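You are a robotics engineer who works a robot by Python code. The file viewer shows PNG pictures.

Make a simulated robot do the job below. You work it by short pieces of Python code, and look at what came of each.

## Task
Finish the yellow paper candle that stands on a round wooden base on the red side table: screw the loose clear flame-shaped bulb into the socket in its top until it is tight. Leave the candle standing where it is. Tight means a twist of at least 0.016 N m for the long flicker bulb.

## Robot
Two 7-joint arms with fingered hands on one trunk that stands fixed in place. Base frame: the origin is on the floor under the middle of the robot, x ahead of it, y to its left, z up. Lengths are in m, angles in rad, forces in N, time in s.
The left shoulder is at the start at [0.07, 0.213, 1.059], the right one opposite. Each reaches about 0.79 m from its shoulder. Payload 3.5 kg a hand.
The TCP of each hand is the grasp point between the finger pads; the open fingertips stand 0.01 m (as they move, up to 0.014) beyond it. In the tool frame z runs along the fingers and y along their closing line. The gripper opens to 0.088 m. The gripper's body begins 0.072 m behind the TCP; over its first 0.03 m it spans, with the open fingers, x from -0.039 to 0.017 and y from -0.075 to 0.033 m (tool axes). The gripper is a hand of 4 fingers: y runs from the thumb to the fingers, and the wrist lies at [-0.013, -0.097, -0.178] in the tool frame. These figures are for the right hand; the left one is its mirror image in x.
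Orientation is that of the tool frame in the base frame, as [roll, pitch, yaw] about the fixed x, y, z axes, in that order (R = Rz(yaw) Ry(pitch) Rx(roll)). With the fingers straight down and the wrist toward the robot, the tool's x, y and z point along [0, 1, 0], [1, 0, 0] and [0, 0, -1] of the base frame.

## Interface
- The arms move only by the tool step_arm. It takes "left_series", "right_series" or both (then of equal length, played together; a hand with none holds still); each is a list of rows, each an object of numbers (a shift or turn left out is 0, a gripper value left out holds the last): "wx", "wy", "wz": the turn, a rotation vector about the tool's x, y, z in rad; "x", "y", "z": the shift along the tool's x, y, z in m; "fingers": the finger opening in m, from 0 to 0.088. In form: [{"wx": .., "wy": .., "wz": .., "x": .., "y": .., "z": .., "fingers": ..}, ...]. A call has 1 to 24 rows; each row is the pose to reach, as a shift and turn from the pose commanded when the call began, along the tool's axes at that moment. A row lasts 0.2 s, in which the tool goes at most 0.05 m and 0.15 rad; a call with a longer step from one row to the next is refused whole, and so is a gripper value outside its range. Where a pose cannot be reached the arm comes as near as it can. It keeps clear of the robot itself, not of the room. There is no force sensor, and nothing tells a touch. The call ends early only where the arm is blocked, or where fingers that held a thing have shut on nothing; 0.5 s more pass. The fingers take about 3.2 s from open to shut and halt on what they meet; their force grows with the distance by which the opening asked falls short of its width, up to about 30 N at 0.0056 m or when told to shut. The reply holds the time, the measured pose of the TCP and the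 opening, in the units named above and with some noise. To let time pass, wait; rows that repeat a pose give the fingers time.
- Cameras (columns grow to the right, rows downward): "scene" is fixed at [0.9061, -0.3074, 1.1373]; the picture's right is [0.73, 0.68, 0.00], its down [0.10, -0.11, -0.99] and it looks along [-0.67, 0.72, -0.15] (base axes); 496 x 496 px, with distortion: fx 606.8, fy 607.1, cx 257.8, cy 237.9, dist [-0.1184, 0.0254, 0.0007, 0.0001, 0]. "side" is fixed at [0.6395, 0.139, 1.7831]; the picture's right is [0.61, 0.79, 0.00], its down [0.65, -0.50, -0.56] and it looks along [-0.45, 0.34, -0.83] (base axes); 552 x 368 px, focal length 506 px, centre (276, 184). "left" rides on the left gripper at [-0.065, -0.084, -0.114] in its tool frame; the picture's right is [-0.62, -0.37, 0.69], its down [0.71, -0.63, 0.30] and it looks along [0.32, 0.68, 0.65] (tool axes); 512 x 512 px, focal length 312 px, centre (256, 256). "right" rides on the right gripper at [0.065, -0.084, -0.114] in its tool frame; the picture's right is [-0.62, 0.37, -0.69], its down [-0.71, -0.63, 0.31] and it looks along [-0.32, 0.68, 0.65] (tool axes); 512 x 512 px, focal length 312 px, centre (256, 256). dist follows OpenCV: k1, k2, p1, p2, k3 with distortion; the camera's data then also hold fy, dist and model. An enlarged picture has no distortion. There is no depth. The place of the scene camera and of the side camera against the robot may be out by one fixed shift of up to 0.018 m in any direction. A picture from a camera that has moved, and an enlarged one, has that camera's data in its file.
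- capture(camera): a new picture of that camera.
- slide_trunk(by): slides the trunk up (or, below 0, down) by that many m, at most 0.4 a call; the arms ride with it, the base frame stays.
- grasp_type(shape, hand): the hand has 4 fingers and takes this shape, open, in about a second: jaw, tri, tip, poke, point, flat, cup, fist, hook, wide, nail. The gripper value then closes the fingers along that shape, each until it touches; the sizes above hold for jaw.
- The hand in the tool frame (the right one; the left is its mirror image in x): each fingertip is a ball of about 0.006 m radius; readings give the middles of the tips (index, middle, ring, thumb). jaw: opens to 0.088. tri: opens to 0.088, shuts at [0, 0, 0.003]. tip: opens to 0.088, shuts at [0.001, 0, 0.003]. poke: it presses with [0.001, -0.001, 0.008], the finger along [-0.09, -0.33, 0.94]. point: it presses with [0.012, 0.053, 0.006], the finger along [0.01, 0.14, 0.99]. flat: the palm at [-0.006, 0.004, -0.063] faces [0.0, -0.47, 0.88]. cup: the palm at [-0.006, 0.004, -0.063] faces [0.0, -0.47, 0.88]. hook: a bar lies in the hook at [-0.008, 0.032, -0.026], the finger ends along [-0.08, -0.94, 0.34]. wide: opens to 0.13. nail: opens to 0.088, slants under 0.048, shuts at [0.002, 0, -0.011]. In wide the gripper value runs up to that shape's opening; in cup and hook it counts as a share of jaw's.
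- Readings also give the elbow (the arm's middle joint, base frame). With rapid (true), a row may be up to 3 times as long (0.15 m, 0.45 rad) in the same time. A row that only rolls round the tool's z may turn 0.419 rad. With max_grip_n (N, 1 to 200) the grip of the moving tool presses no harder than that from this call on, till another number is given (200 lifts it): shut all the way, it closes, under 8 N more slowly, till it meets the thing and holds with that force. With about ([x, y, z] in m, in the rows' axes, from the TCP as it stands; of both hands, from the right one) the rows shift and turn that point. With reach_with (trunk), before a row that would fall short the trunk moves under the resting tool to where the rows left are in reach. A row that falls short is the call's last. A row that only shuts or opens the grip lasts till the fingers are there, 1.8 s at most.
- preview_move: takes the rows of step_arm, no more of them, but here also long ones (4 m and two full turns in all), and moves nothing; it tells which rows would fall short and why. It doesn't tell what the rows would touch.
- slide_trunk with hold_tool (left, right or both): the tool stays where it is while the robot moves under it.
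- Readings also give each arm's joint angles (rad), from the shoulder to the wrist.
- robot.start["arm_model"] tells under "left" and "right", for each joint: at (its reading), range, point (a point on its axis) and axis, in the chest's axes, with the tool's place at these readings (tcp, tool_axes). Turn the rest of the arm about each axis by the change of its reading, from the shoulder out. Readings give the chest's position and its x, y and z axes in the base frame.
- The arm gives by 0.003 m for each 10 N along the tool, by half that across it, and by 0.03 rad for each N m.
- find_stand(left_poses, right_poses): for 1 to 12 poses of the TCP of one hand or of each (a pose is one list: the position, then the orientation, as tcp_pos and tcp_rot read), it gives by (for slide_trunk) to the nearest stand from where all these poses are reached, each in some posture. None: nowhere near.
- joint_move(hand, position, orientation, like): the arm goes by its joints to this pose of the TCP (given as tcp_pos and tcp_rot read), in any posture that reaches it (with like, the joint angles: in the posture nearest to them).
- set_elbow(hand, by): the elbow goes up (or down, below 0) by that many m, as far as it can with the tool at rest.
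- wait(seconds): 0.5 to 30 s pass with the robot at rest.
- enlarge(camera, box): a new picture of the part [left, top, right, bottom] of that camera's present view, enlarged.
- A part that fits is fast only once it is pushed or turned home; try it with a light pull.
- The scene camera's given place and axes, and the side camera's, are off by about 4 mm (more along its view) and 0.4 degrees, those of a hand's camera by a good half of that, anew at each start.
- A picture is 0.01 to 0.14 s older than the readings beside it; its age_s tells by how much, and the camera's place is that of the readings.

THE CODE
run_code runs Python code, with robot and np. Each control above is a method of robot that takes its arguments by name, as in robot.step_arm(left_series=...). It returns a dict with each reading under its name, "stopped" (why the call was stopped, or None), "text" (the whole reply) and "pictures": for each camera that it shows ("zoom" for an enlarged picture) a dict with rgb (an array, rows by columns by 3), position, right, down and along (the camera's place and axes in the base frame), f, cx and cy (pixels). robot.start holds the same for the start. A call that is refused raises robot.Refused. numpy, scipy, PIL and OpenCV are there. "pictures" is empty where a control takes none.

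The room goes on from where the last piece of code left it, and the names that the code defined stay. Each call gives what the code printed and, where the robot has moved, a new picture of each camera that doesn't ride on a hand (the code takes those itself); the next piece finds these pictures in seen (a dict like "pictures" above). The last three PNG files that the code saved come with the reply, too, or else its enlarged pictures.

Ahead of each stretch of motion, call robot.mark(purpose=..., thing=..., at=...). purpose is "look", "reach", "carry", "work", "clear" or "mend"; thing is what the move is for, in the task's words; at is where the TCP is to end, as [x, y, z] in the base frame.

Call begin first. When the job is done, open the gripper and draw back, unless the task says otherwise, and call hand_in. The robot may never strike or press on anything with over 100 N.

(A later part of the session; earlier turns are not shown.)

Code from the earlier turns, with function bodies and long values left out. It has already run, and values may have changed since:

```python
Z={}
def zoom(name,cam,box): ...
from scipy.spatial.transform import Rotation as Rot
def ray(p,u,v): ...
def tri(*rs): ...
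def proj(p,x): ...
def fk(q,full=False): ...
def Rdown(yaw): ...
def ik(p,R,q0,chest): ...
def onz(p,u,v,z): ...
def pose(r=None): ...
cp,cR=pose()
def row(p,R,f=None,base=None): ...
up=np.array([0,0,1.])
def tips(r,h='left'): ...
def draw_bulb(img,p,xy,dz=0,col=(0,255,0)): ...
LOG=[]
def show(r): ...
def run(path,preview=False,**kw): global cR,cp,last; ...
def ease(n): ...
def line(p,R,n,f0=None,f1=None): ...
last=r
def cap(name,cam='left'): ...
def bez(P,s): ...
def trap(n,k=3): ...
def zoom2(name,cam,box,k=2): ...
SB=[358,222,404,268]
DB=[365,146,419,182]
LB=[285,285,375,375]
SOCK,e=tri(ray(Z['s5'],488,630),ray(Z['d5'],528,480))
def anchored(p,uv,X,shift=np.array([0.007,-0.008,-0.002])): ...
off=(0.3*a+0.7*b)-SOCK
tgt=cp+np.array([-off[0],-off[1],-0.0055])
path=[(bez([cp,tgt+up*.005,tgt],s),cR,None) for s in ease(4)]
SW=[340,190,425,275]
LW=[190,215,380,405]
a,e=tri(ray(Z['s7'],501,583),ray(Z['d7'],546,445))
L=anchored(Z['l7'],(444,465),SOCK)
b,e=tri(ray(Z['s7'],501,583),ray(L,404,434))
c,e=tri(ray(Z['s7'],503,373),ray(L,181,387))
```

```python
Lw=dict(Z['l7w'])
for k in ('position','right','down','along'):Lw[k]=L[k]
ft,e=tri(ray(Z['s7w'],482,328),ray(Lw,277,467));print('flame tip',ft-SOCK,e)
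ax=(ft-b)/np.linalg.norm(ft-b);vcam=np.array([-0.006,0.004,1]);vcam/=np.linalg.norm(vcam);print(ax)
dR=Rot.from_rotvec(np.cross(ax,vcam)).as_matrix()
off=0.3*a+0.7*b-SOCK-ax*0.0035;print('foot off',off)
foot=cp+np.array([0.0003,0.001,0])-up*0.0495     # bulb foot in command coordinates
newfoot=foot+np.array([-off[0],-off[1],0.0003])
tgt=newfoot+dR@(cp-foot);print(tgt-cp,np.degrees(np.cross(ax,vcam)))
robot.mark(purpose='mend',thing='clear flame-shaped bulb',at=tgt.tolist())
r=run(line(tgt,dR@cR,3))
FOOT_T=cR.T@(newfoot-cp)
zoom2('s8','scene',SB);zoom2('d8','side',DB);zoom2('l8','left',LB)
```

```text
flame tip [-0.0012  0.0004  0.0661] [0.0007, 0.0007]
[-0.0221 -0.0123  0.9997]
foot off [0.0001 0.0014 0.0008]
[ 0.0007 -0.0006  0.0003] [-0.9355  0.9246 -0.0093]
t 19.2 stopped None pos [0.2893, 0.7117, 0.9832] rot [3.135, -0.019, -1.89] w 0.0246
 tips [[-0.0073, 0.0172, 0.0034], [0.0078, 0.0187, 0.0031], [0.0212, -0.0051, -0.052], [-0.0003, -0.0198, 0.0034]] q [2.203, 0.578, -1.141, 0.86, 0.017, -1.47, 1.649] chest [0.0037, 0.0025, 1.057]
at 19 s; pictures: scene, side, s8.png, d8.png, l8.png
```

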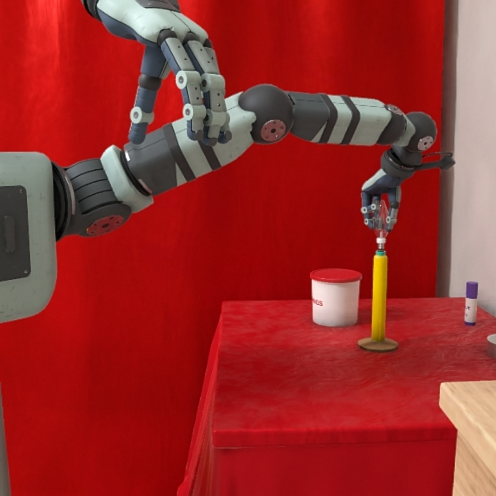

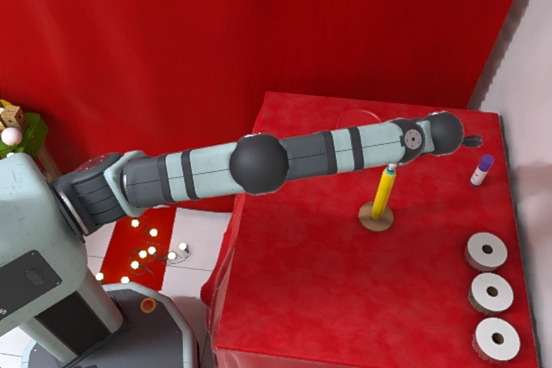

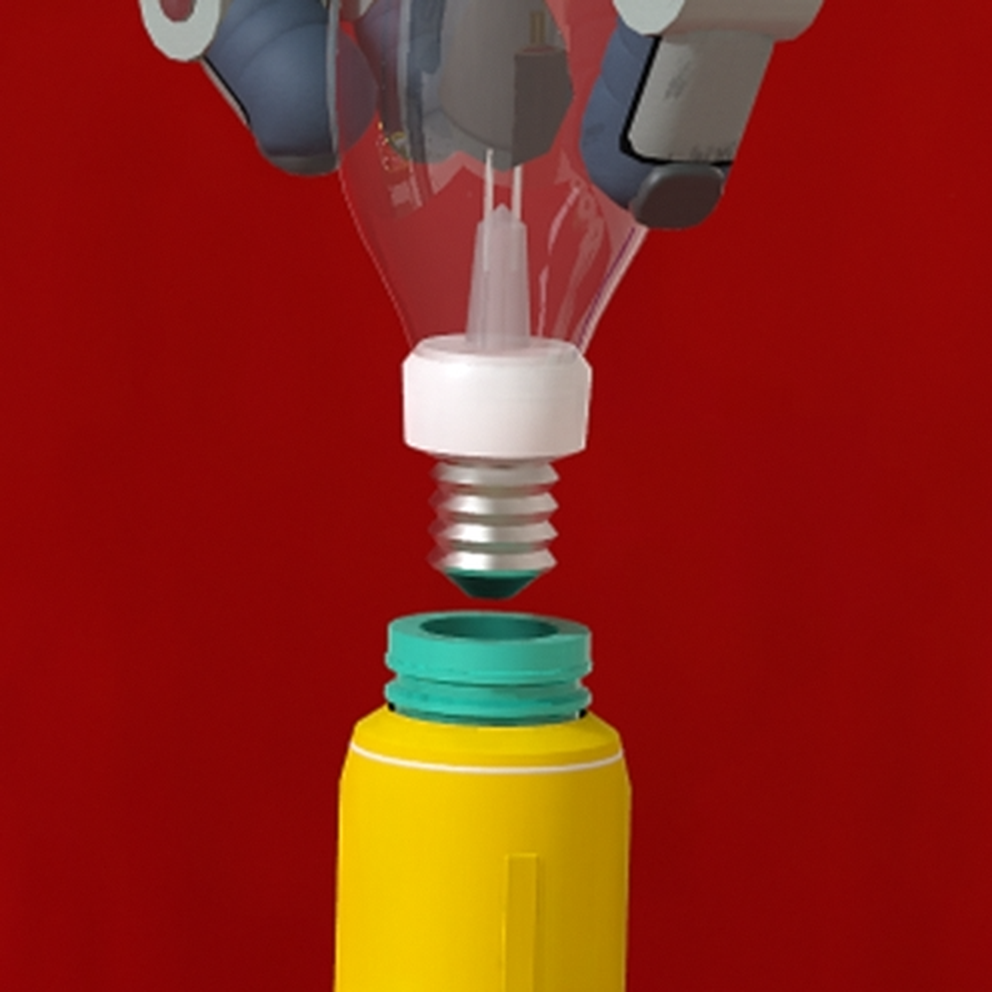

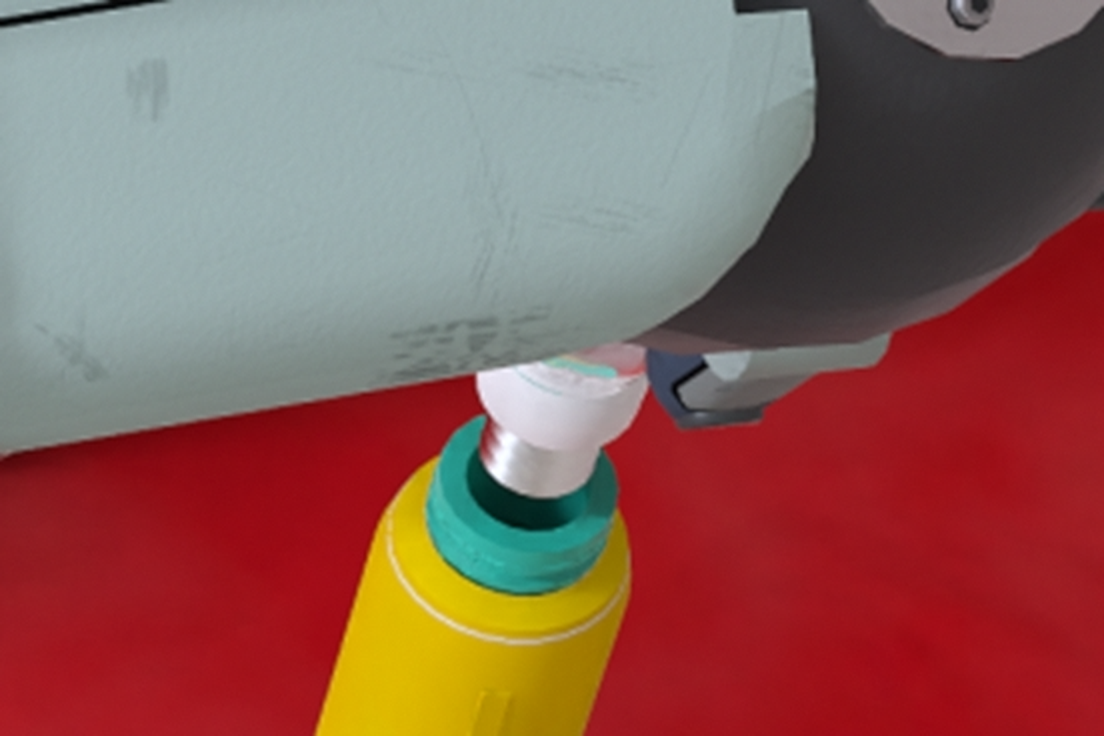

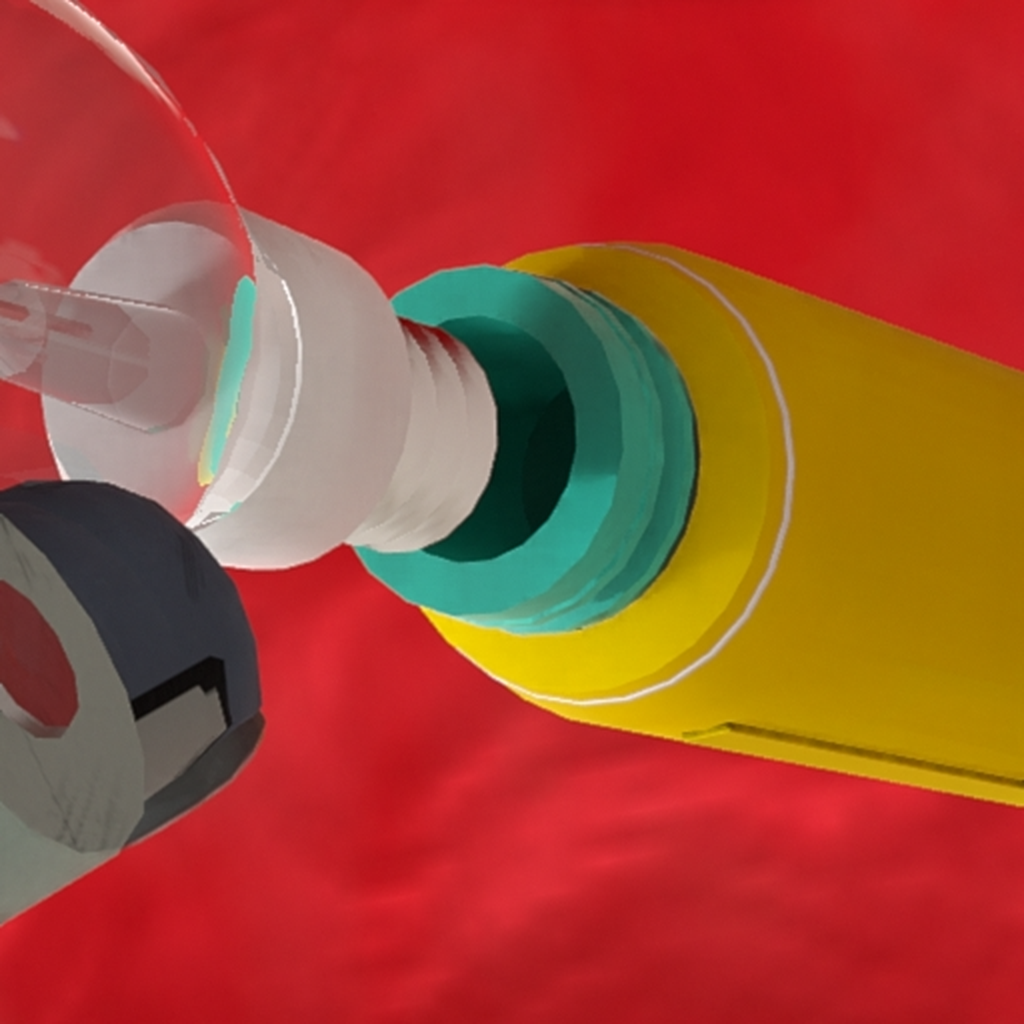

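```python
SOCK,e=tri(ray(Z['s8'],489,630),ray(Z['d8'],528.5,480));print(SOCK)
a,e=tri(ray(Z['s8'],492,560),ray(Z['d8'],538,447));print(a-SOCK,e)
L=anchored(Z['l8'],(469,439),SOCK)
b,e=tri(ray(Z['s8'],492,560),ray(L,398,439));print(b-SOCK,e)
c,e=tri(ray(Z['s8'],497,349),ray(L,175,393));print(c-SOCK,e)
for r_ in LOG[-4:]:
    print(fk(np.array(r_['left_joint angles']))[0]+np.array(r_['chest position']),r_['left_tcp_pos'])
off=0.3*a+0.7*b-SOCK
tgt=cp+np.array([-off[0]*.4,-off[1]*.4,-0.0013]);print(tgt-cp)
robot.mark(purpose='carry',thing='clear flame-shaped bulb',at=(tgt-up*.004).tolist())
r=run(line(tgt,cR,2))
zoom2('s9','scene',SB);zoom2('d9','side',DB);zoom2('l9','left',LB)
```

```text
[0.2945 0.7056 0.9312]
[ 0.0004 -0.0007  0.0066] [0.0, 0.0]
anchor [ 0.0002  0.0019 -0.0005]
[ 0.0006 -0.0008  0.0066] [0.0001, 0.0001]
[ 0.0011 -0.0013  0.0259] [0.0005, 0.0005]
[0.2858 0.714  1.0042] [0.2869, 0.7148, 1.0017]
[0.2889 0.7111 0.9908] [0.2905, 0.7134, 0.9877]
[0.2872 0.7101 0.9847] [0.2889, 0.7116, 0.9825]
[0.2888 0.7093 0.9871] [0.2893, 0.7117, 0.9832]
[-0.0002  0.0003 -0.0013]
t 19.7 stopped None pos [0.2893, 0.7103, 0.9834] rot [3.135, -0.021, -1.89] w 0.0246
 tips [[-0.0073, 0.0172, 0.0034], [0.0078, 0.0187, 0.0031], [0.0212, -0.0051, -0.052], [-0.0003, -0.0198, 0.0034]] q [2.201, 0.579, -1.14, 0.862, 0.017, -1.468, 1.649] chest [0.0037, 0.0026, 1.057]
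at 20 s; pictures: scene, side, s9.png, d9.png, l9.png
```

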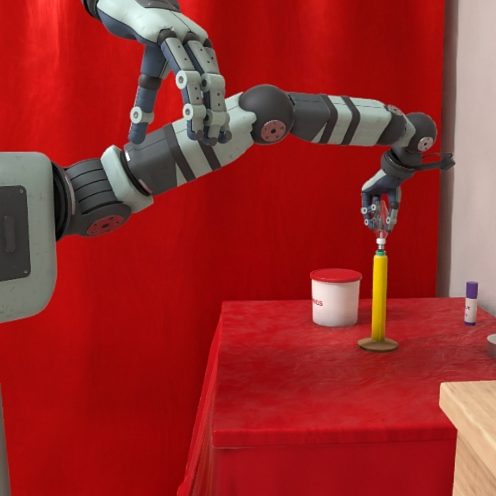

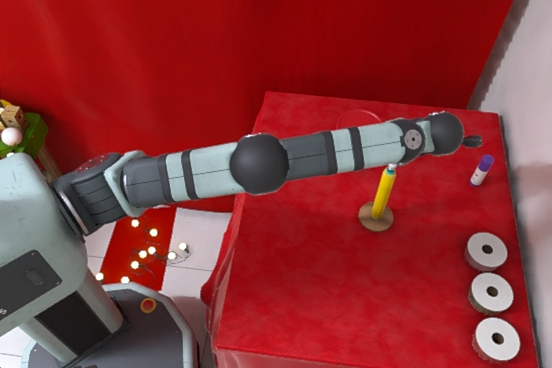

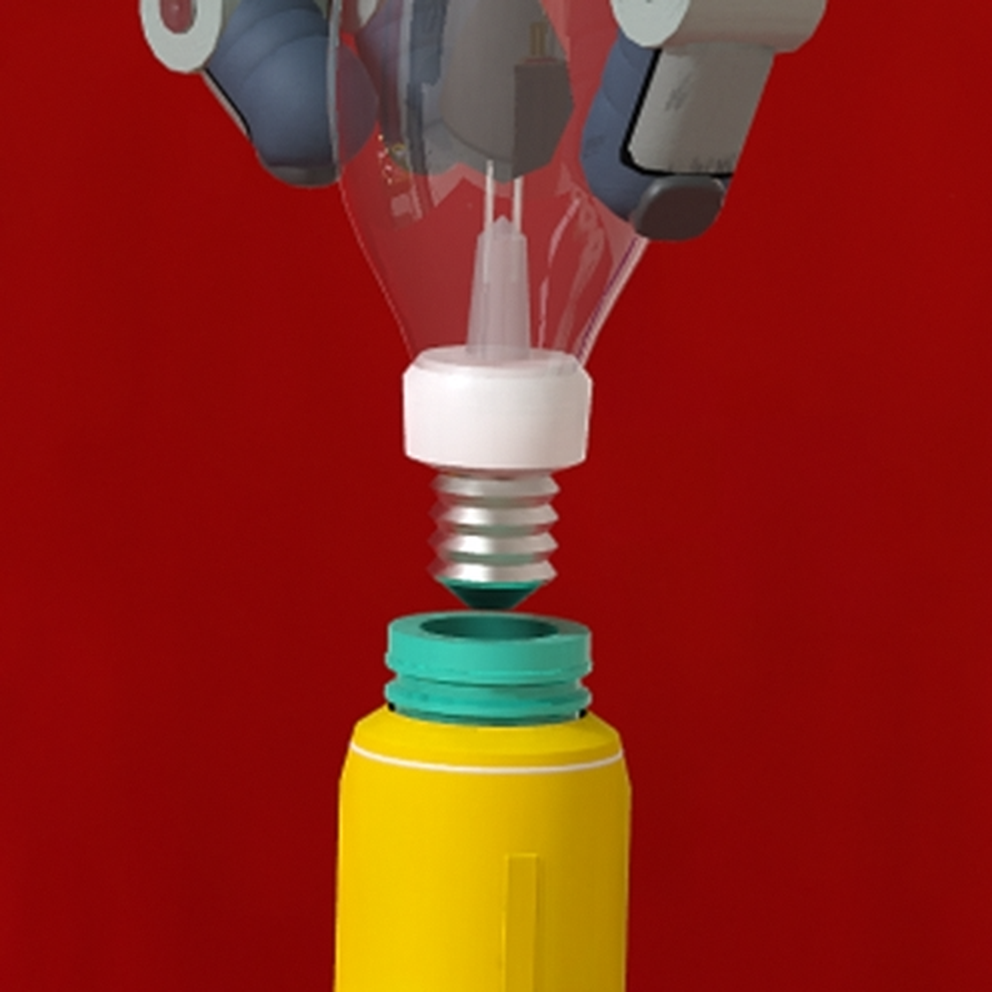

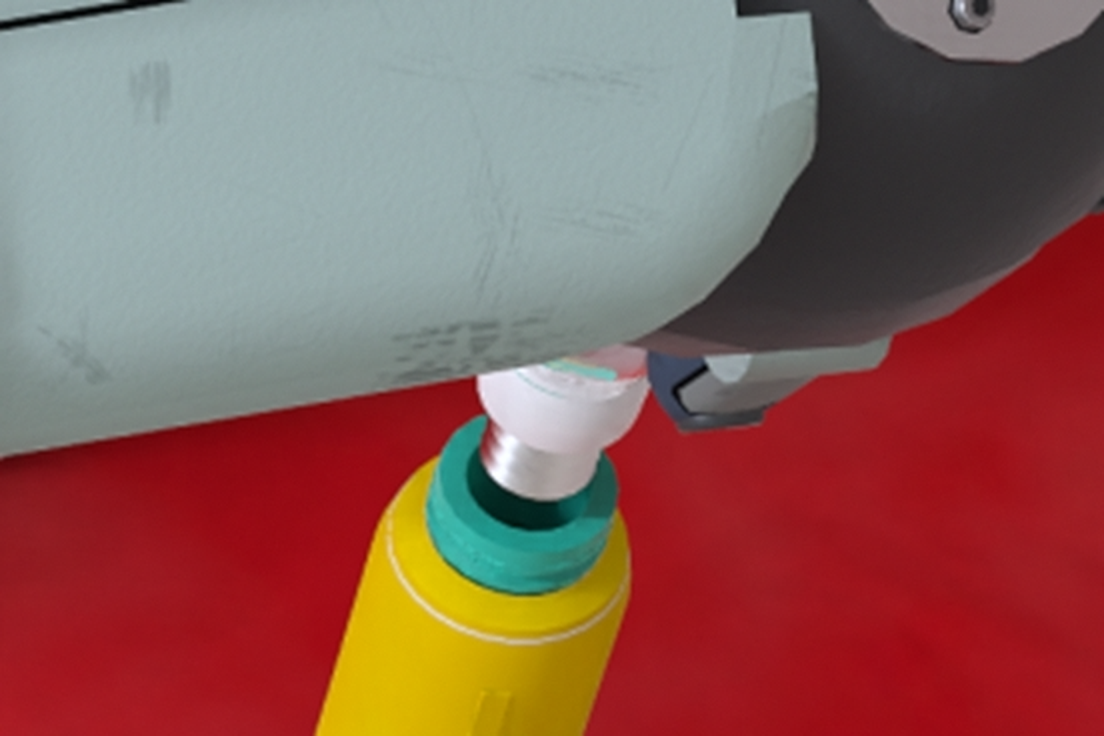

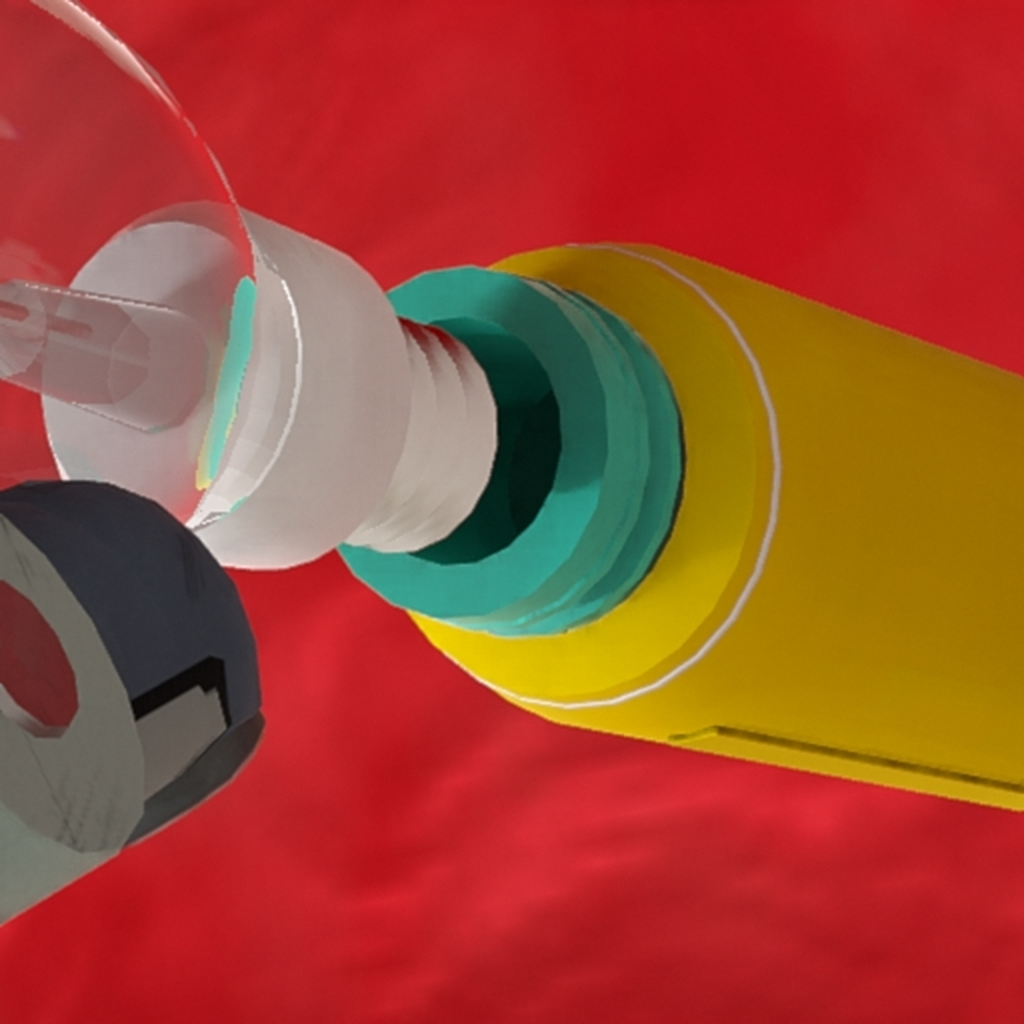

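```python
a,e=tri(ray(Z['s9'],492.5,571.5),ray(Z['d9'],538.5,450));print(a-SOCK,e)
L=anchored(Z['l9'],(454.5,440.5),SOCK)
b,e=tri(ray(Z['s9'],492.5,571.5),ray(L,398,439));print(b-SOCK,e)
off=0.3*a+0.7*b-SOCK
tgt=cp+np.array([-off[0]*.8,-off[1]*.8,-0.0013]);print(tgt-cp)
r=run(line(tgt,cR,2))
zoom2('s10','scene',SB);zoom2('d10','side',DB);zoom2('l10','left',LB)
```

```text
[ 0.0002 -0.0001  0.0055] [0.0, 0.0]
anchor [ 0.0019  0.0015 -0.0016]
[ 0.0005 -0.0005  0.0055] [0.0001, 0.0001]
[-0.0003  0.0003 -0.0013]
t 20.4 stopped None pos [0.2892, 0.7101, 0.9805] rot [3.135, -0.021, -1.89] w 0.0246
 tips [[-0.0073, 0.0172, 0.0034], [0.0078, 0.0187, 0.0031], [0.0212, -0.0051, -0.052], [-0.0003, -0.0198, 0.0034]] q [2.199, 0.579, -1.138, 0.864, 0.019, -1.464, 1.649] chest [0.0037, 0.0026, 1.057]
at 20 s; pictures: scene, side, s10.png, d10.png, l10.png
```

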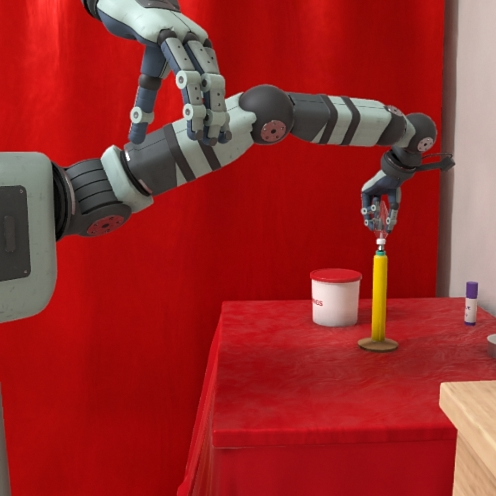

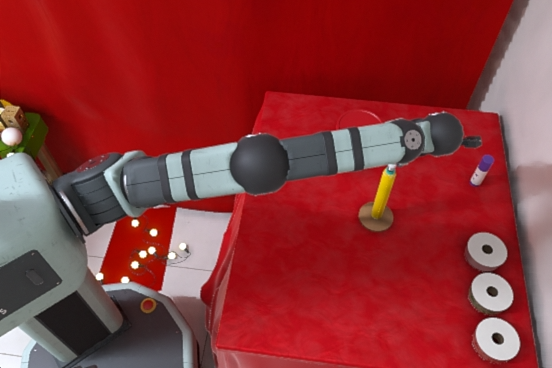

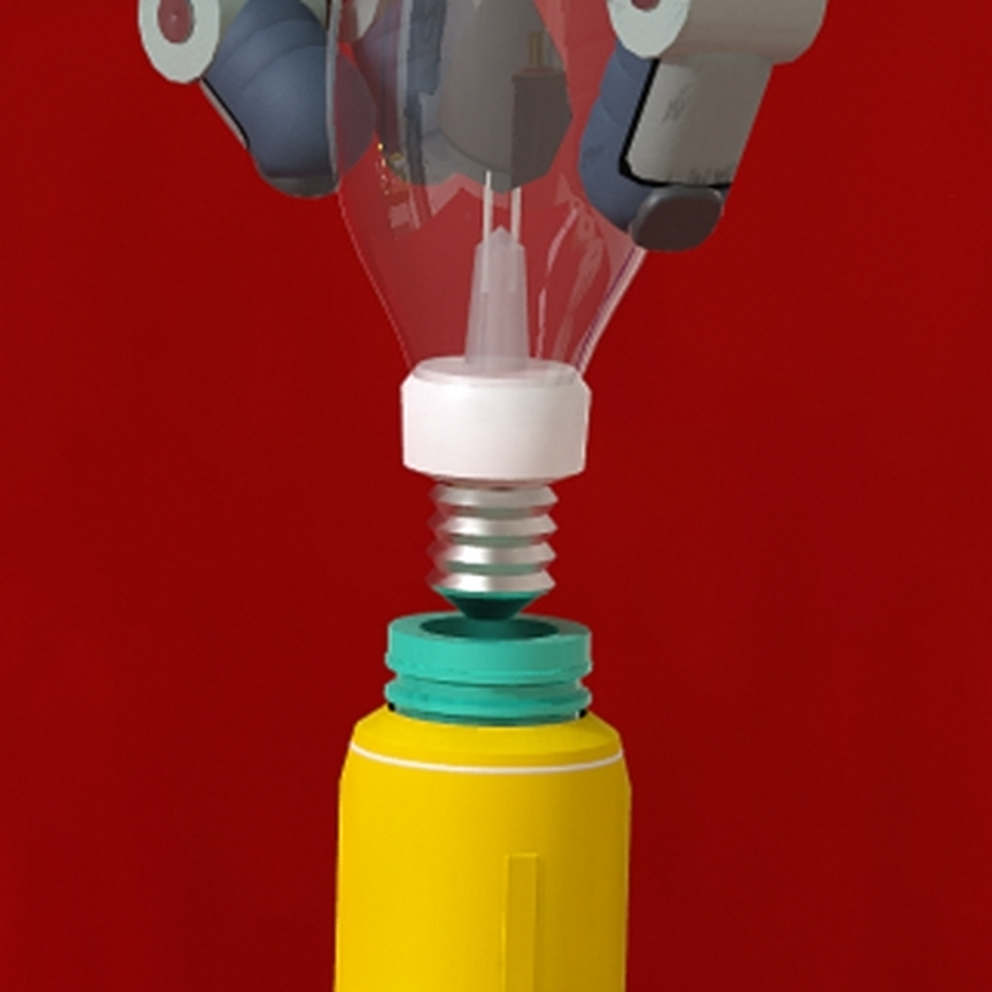

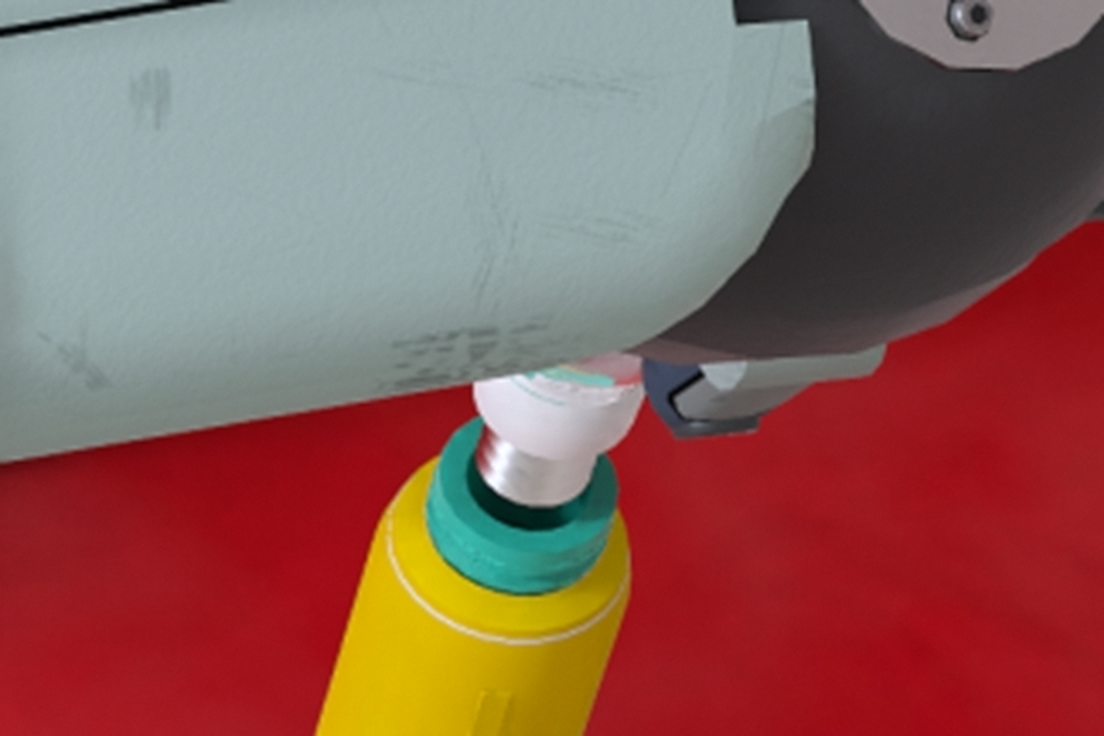

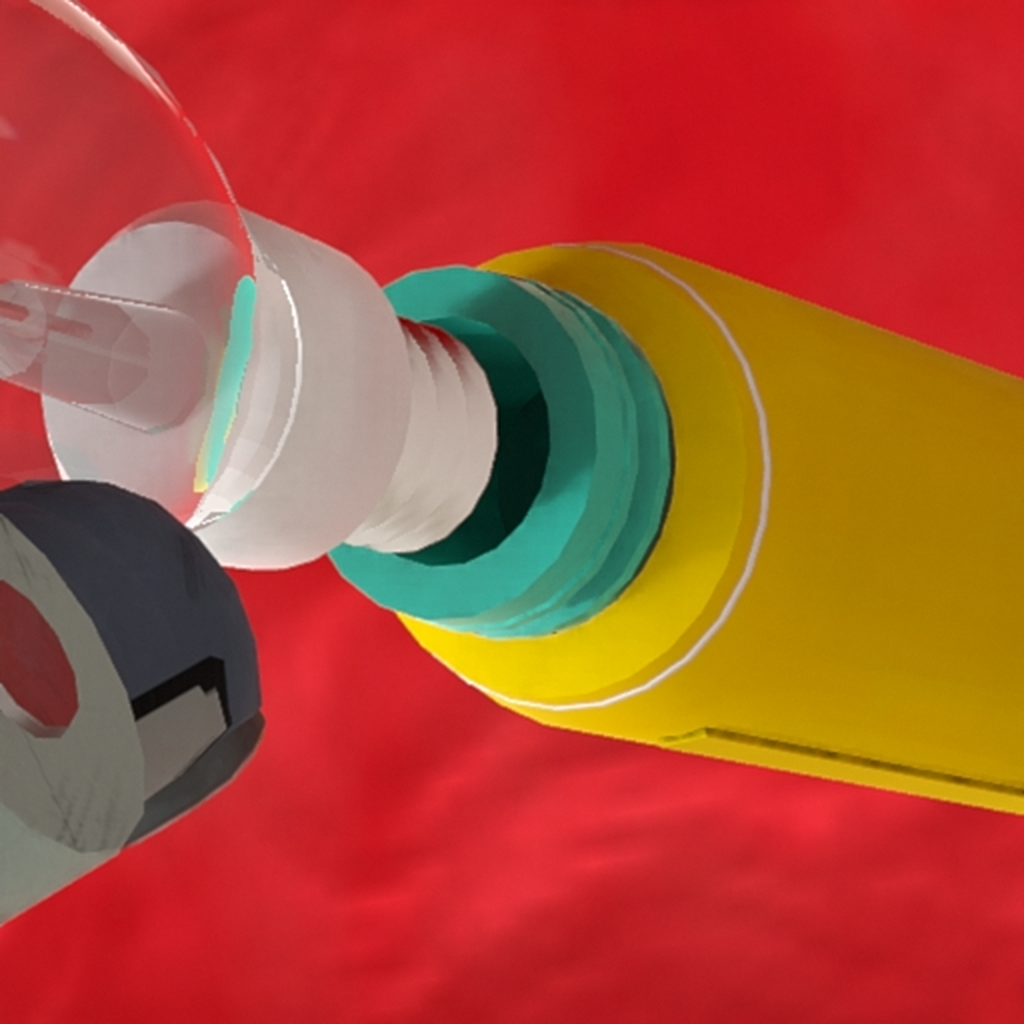

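```python
a,e=tri(ray(Z['s10'],491,582),ray(Z['d10'],535,456));print(a-SOCK,e)
L=anchored(Z['l10'],(443,442),SOCK)
b,e=tri(ray(Z['s10'],491,582),ray(L,398,439));print(b-SOCK,e)
tgt=cp+np.array([-0.0003,0.0003,-0.0026])
r=run([(tgt+up*.0019,cR,None),(tgt+up*.001,cR,None),(tgt,cR,None)])
zoom2('s11','scene',SB);zoom2('d11','side',DB);zoom2('l11','left',LB)
```

```text
[ 0.0001 -0.0003  0.0045] [0.0, 0.0]
anchor [ 0.0006  0.0017 -0.0008]
[ 0.0003 -0.0004  0.0044] [0.0002, 0.0002]
t 21.3 stopped None pos [0.2885, 0.7122, 0.9793] rot [3.135, -0.019, -1.89] w 0.0246
 tips [[-0.0073, 0.0172, 0.0034], [0.0078, 0.0187, 0.0031], [0.0212, -0.0051, -0.052], [-0.0003, -0.0198, 0.0034]] q [2.197, 0.581, -1.134, 0.869, 0.021, -1.457, 1.651] chest [0.0034, 0.0013, 1.0568]
at 21 s; pictures: scene, side, s11.png, d11.png, l11.png
```

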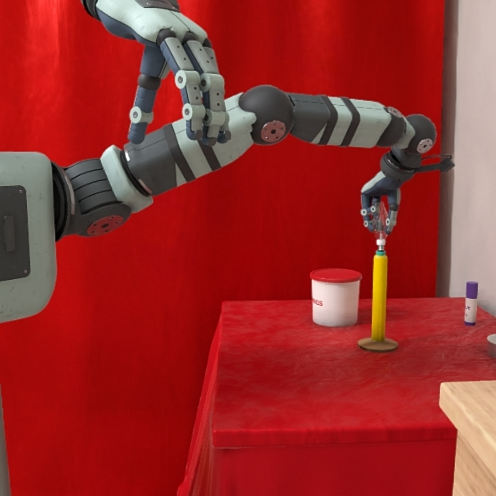

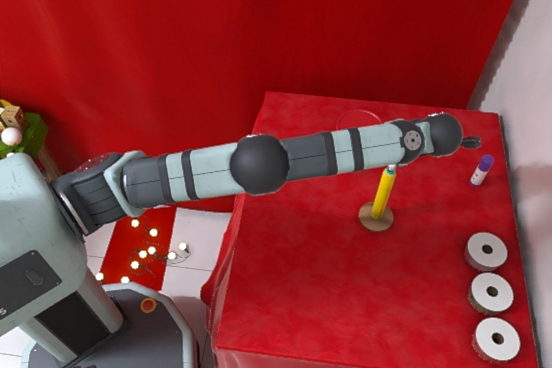

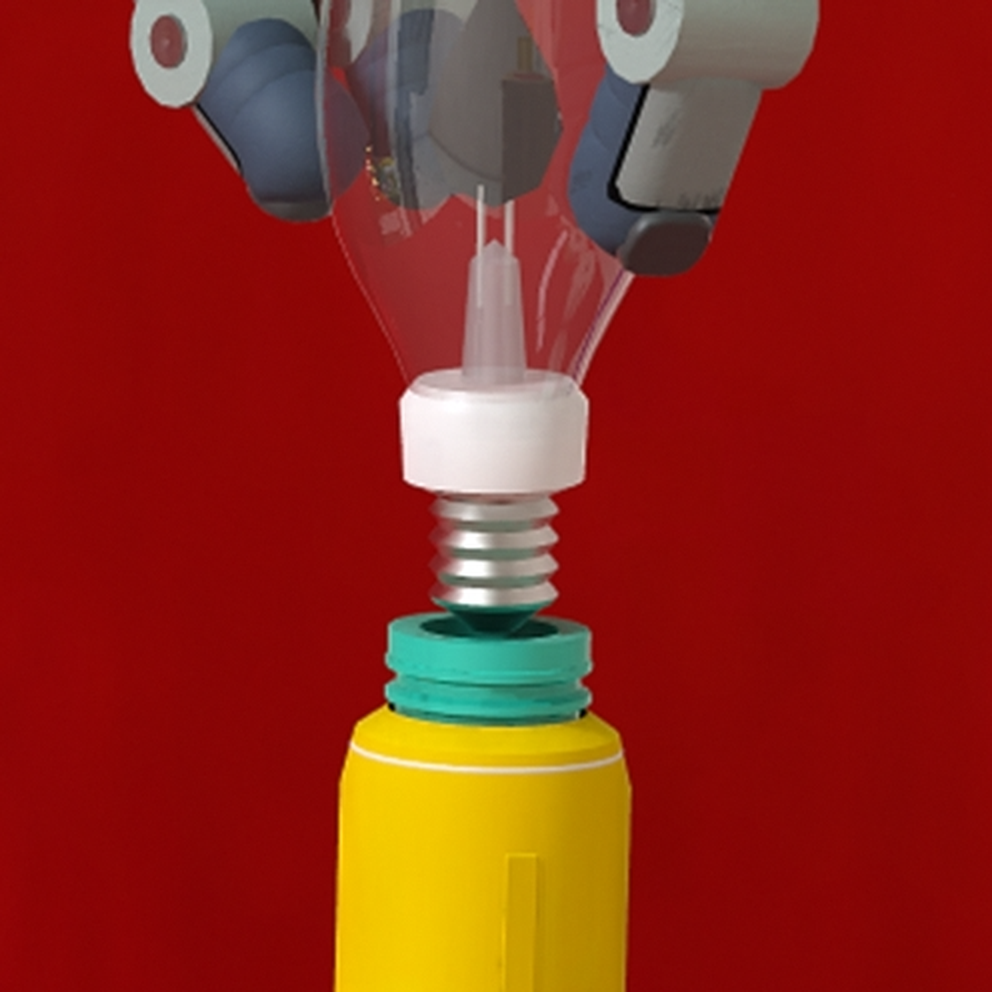

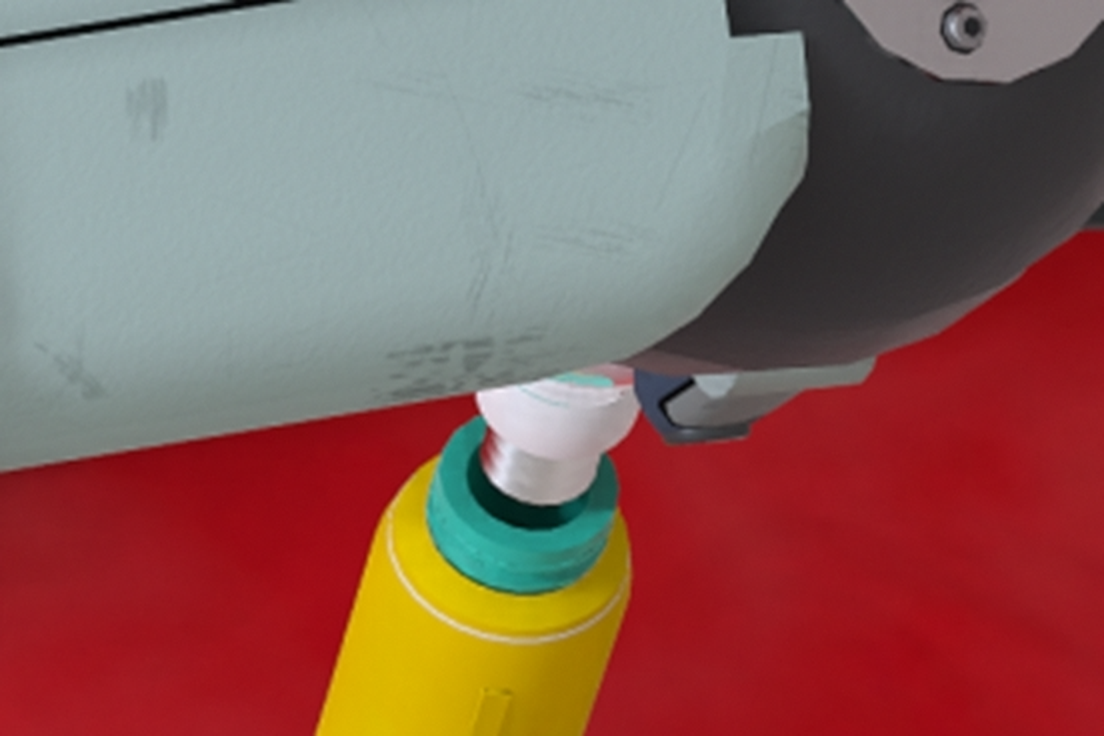

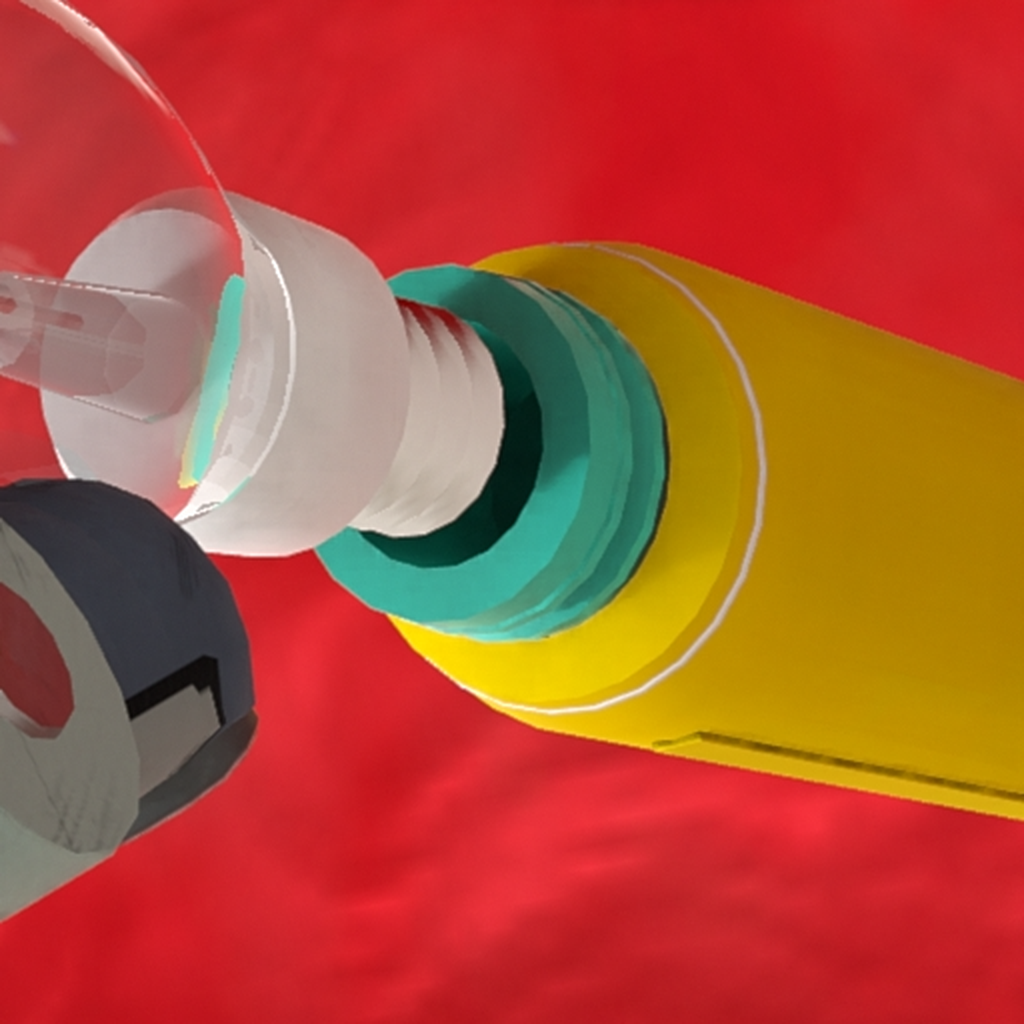

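```python
def Rz(a): return Rot.from_rotvec([0,0,a]).as_matrix()
def turn_path(ang,dz,n,piv=None,shift=(0,0),k=2):
    piv=cp.copy() if piv is None else np.array([piv[0],piv[1],cp[2]])
    return [(piv+Rz(-ang*s)@(cp-piv)+np.array([shift[0]*s,shift[1]*s,dz*s]),Rz(-ang*s)@cR,None) for s in trap(n,k)]
PIV=cp[:2]+np.array([-0.0003,0.0002])
robot.mark(purpose='work',thing='screw the bulb into the socket',at=(cp-up*.002).tolist())
r=run(turn_path(0.7,-0.0002,6,PIV,shift=(0.0003,0.0)))
zoom2('s12','scene',SB);zoom2('d12','side',DB);zoom2('l12','left',LB)
```

```text
t 23.0 stopped None pos [0.2892, 0.7111, 0.978] rot [3.13, -0.022, -2.581] w 0.023
 tips [[-0.0073, 0.0172, 0.0034], [0.008, 0.0161, 0.0028], [0.0212, -0.0051, -0.052], [-0.0001, -0.0187, 0.0022]] q [2.271, 0.347, -1.332, 1.353, -0.29, -0.791, 1.271] chest [0.0035, 0.0017, 1.057]
at 23 s; pictures: scene, side, s12.png, d12.png, l12.png
```

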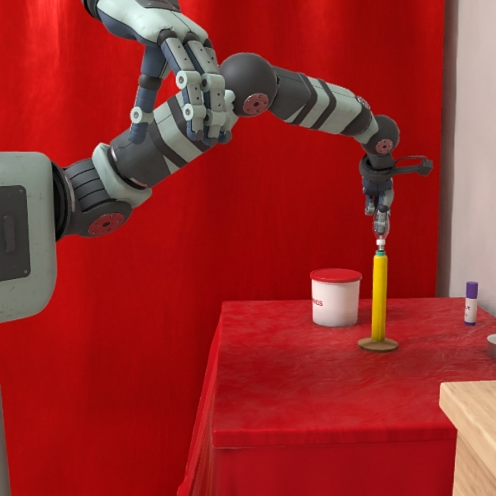

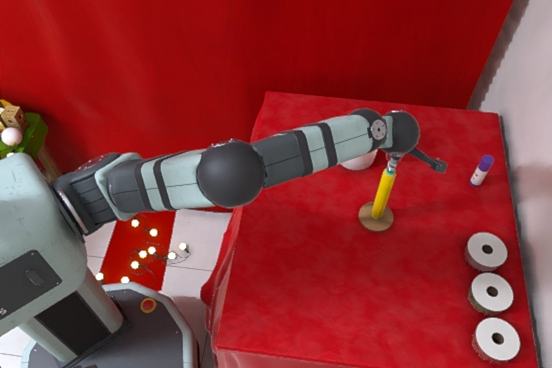

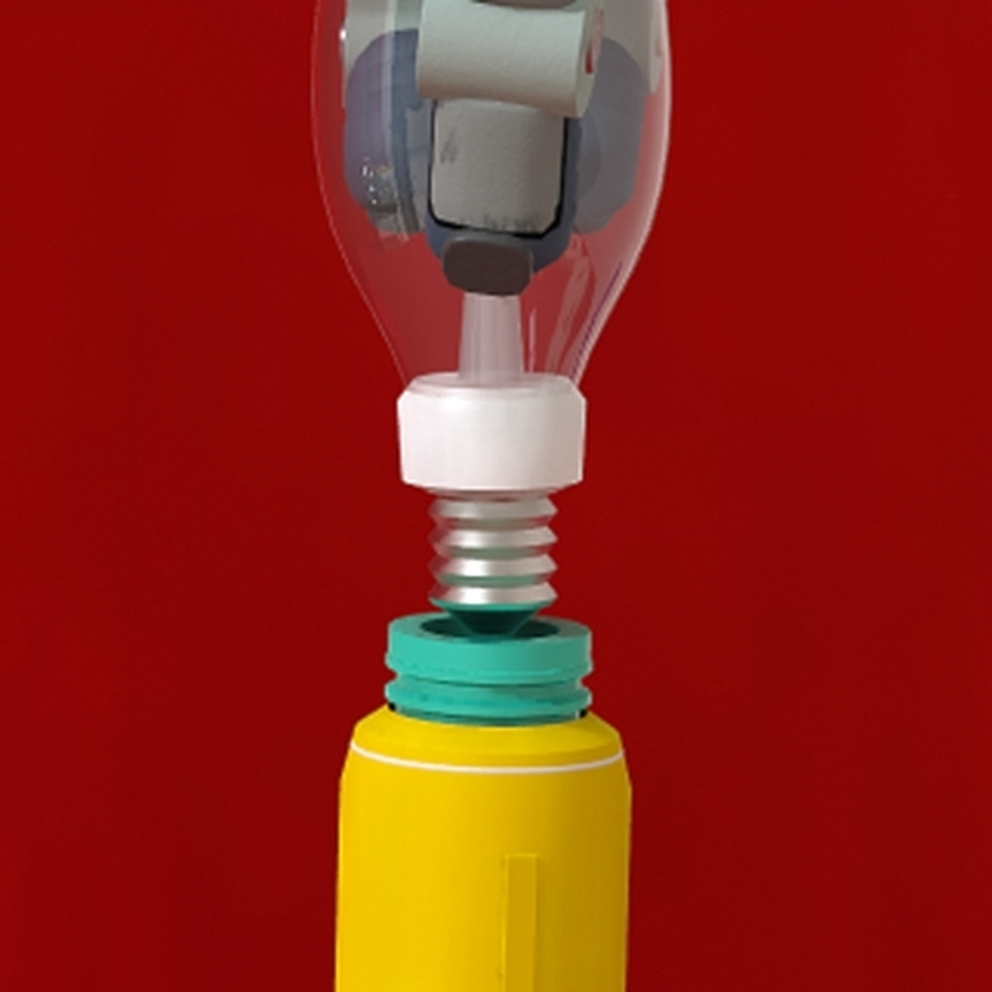

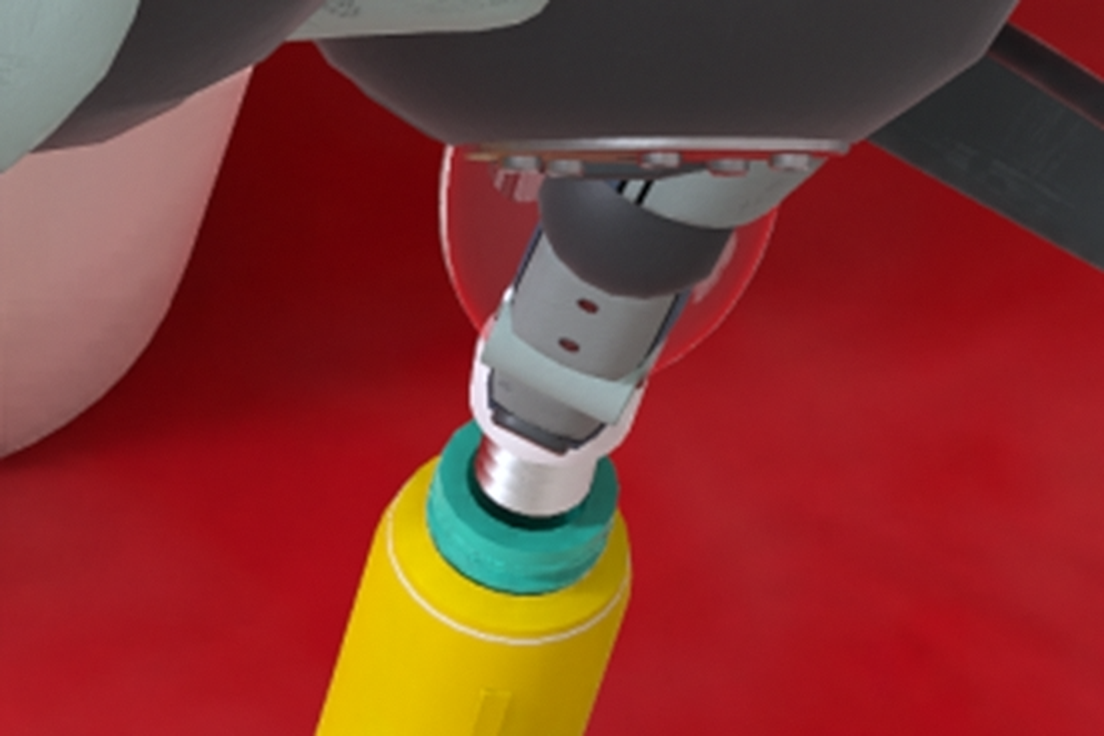

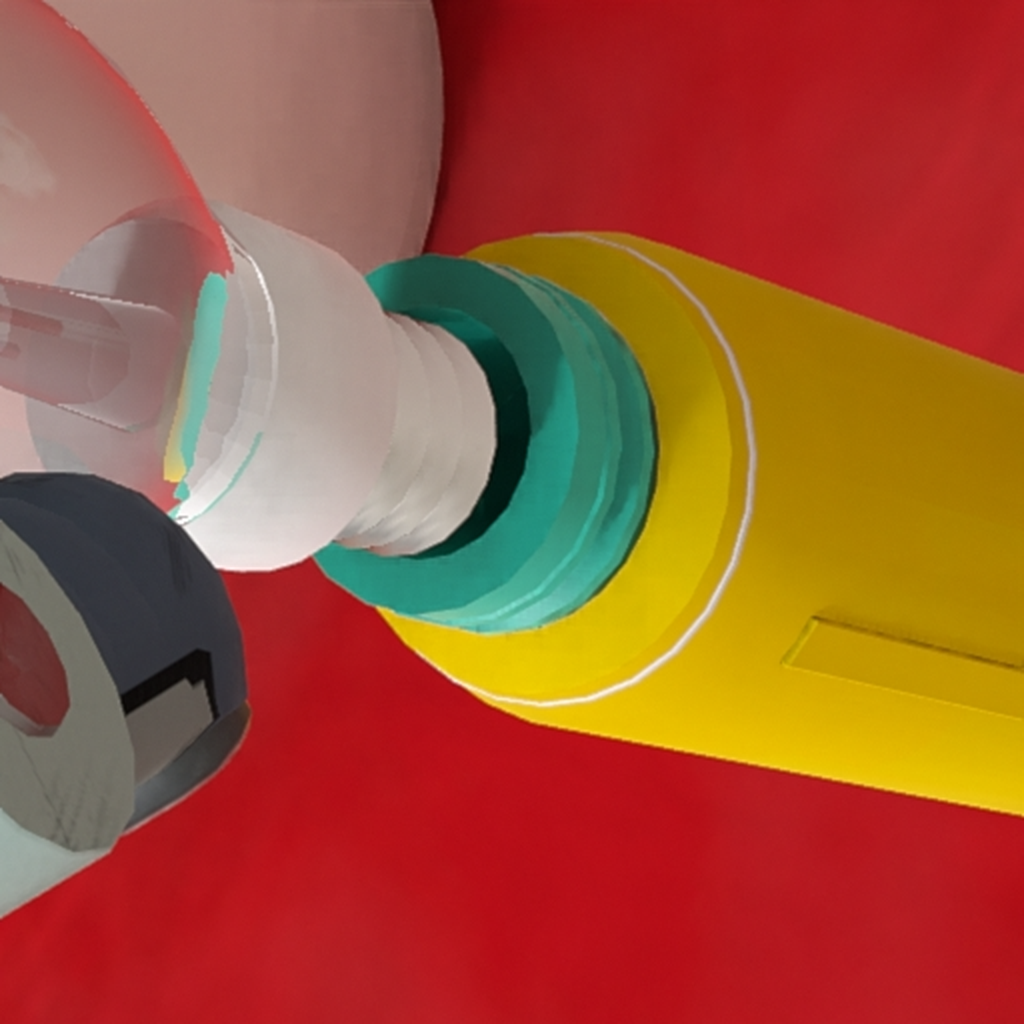

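```python
zoom2('s12w','scene',SW);zoom2('l12w','left',LW)
a,e=tri(ray(Z['s12'],493,596),ray(Z['d12'],534,466));print(a-SOCK,e)
L=anchored(Z['l12'],(421,434),SOCK)
b,e=tri(ray(Z['s12'],493,596),ray(L,397,441));print(b-SOCK,e)
c,e=tri(ray(Z['s12'],491.5,385),ray(L,158,392));print(c-SOCK,e)
print(last['text'])
```

```text
[ 0.0005 -0.0004  0.0033] [0.0, 0.0]
anchor [-0.0007 -0.0005  0.0004]
[ 0.0008 -0.001   0.0034] [0.0, 0.0]
[ 0.0006 -0.0017  0.0229] [0.0001, 0.0001]
time_s: 23.0
left_tcp_pos: [0.2892, 0.7111, 0.978]
left_tcp_rot: [3.13, -0.022, -2.581]
left_grip_width: 0.023
left_shape: tri
left_fingertips: [[-0.0073, 0.0172, 0.0034], [0.008, 0.0161, 0.0028], [0.0212, -0.0051, -0.052], [-0.0001, -0.0187, 0.0022]]
left_joint angles: [2.271, 0.347, -1.332, 1.353, -0.29, -0.791, 1.271]
left_elbow: [0.2795, 0.3406, 1.2283]
right_tcp_pos: [0.525, 0.0106, 1.1461]
right_tcp_rot: [-3.141, 0.002, 1.571]
right_grip_width: 0.0878
right_shape: jaw
right_fingertips: [[0.0046, 0.049, 0.0026], [-0.009, 0.0494, 0.0037], [-0.0234, 0.0508, 0.0003], [0.0003, -0.0506, 0.0008]]
right_joint angles: [2.676, -0.091, 0.969, 1.194, 1.127, -0.654, -0.279]
right_elbow: [0.2163, -0.1615, 1.3129]
left joints allow a turn about the tool's z of: [2.094, -1.047]
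trunk travel left (down, up): [-0.622, 0.218]
chest position: [0.0035, 0.0017, 1.057]
chest axes: [[1.0, 0.0, -0.0028], [0.0, 1.0, -0.0021], [0.0028, 0.0021, 1.0]]
at 23 s; pictures: s12w.png, l12w.png
```

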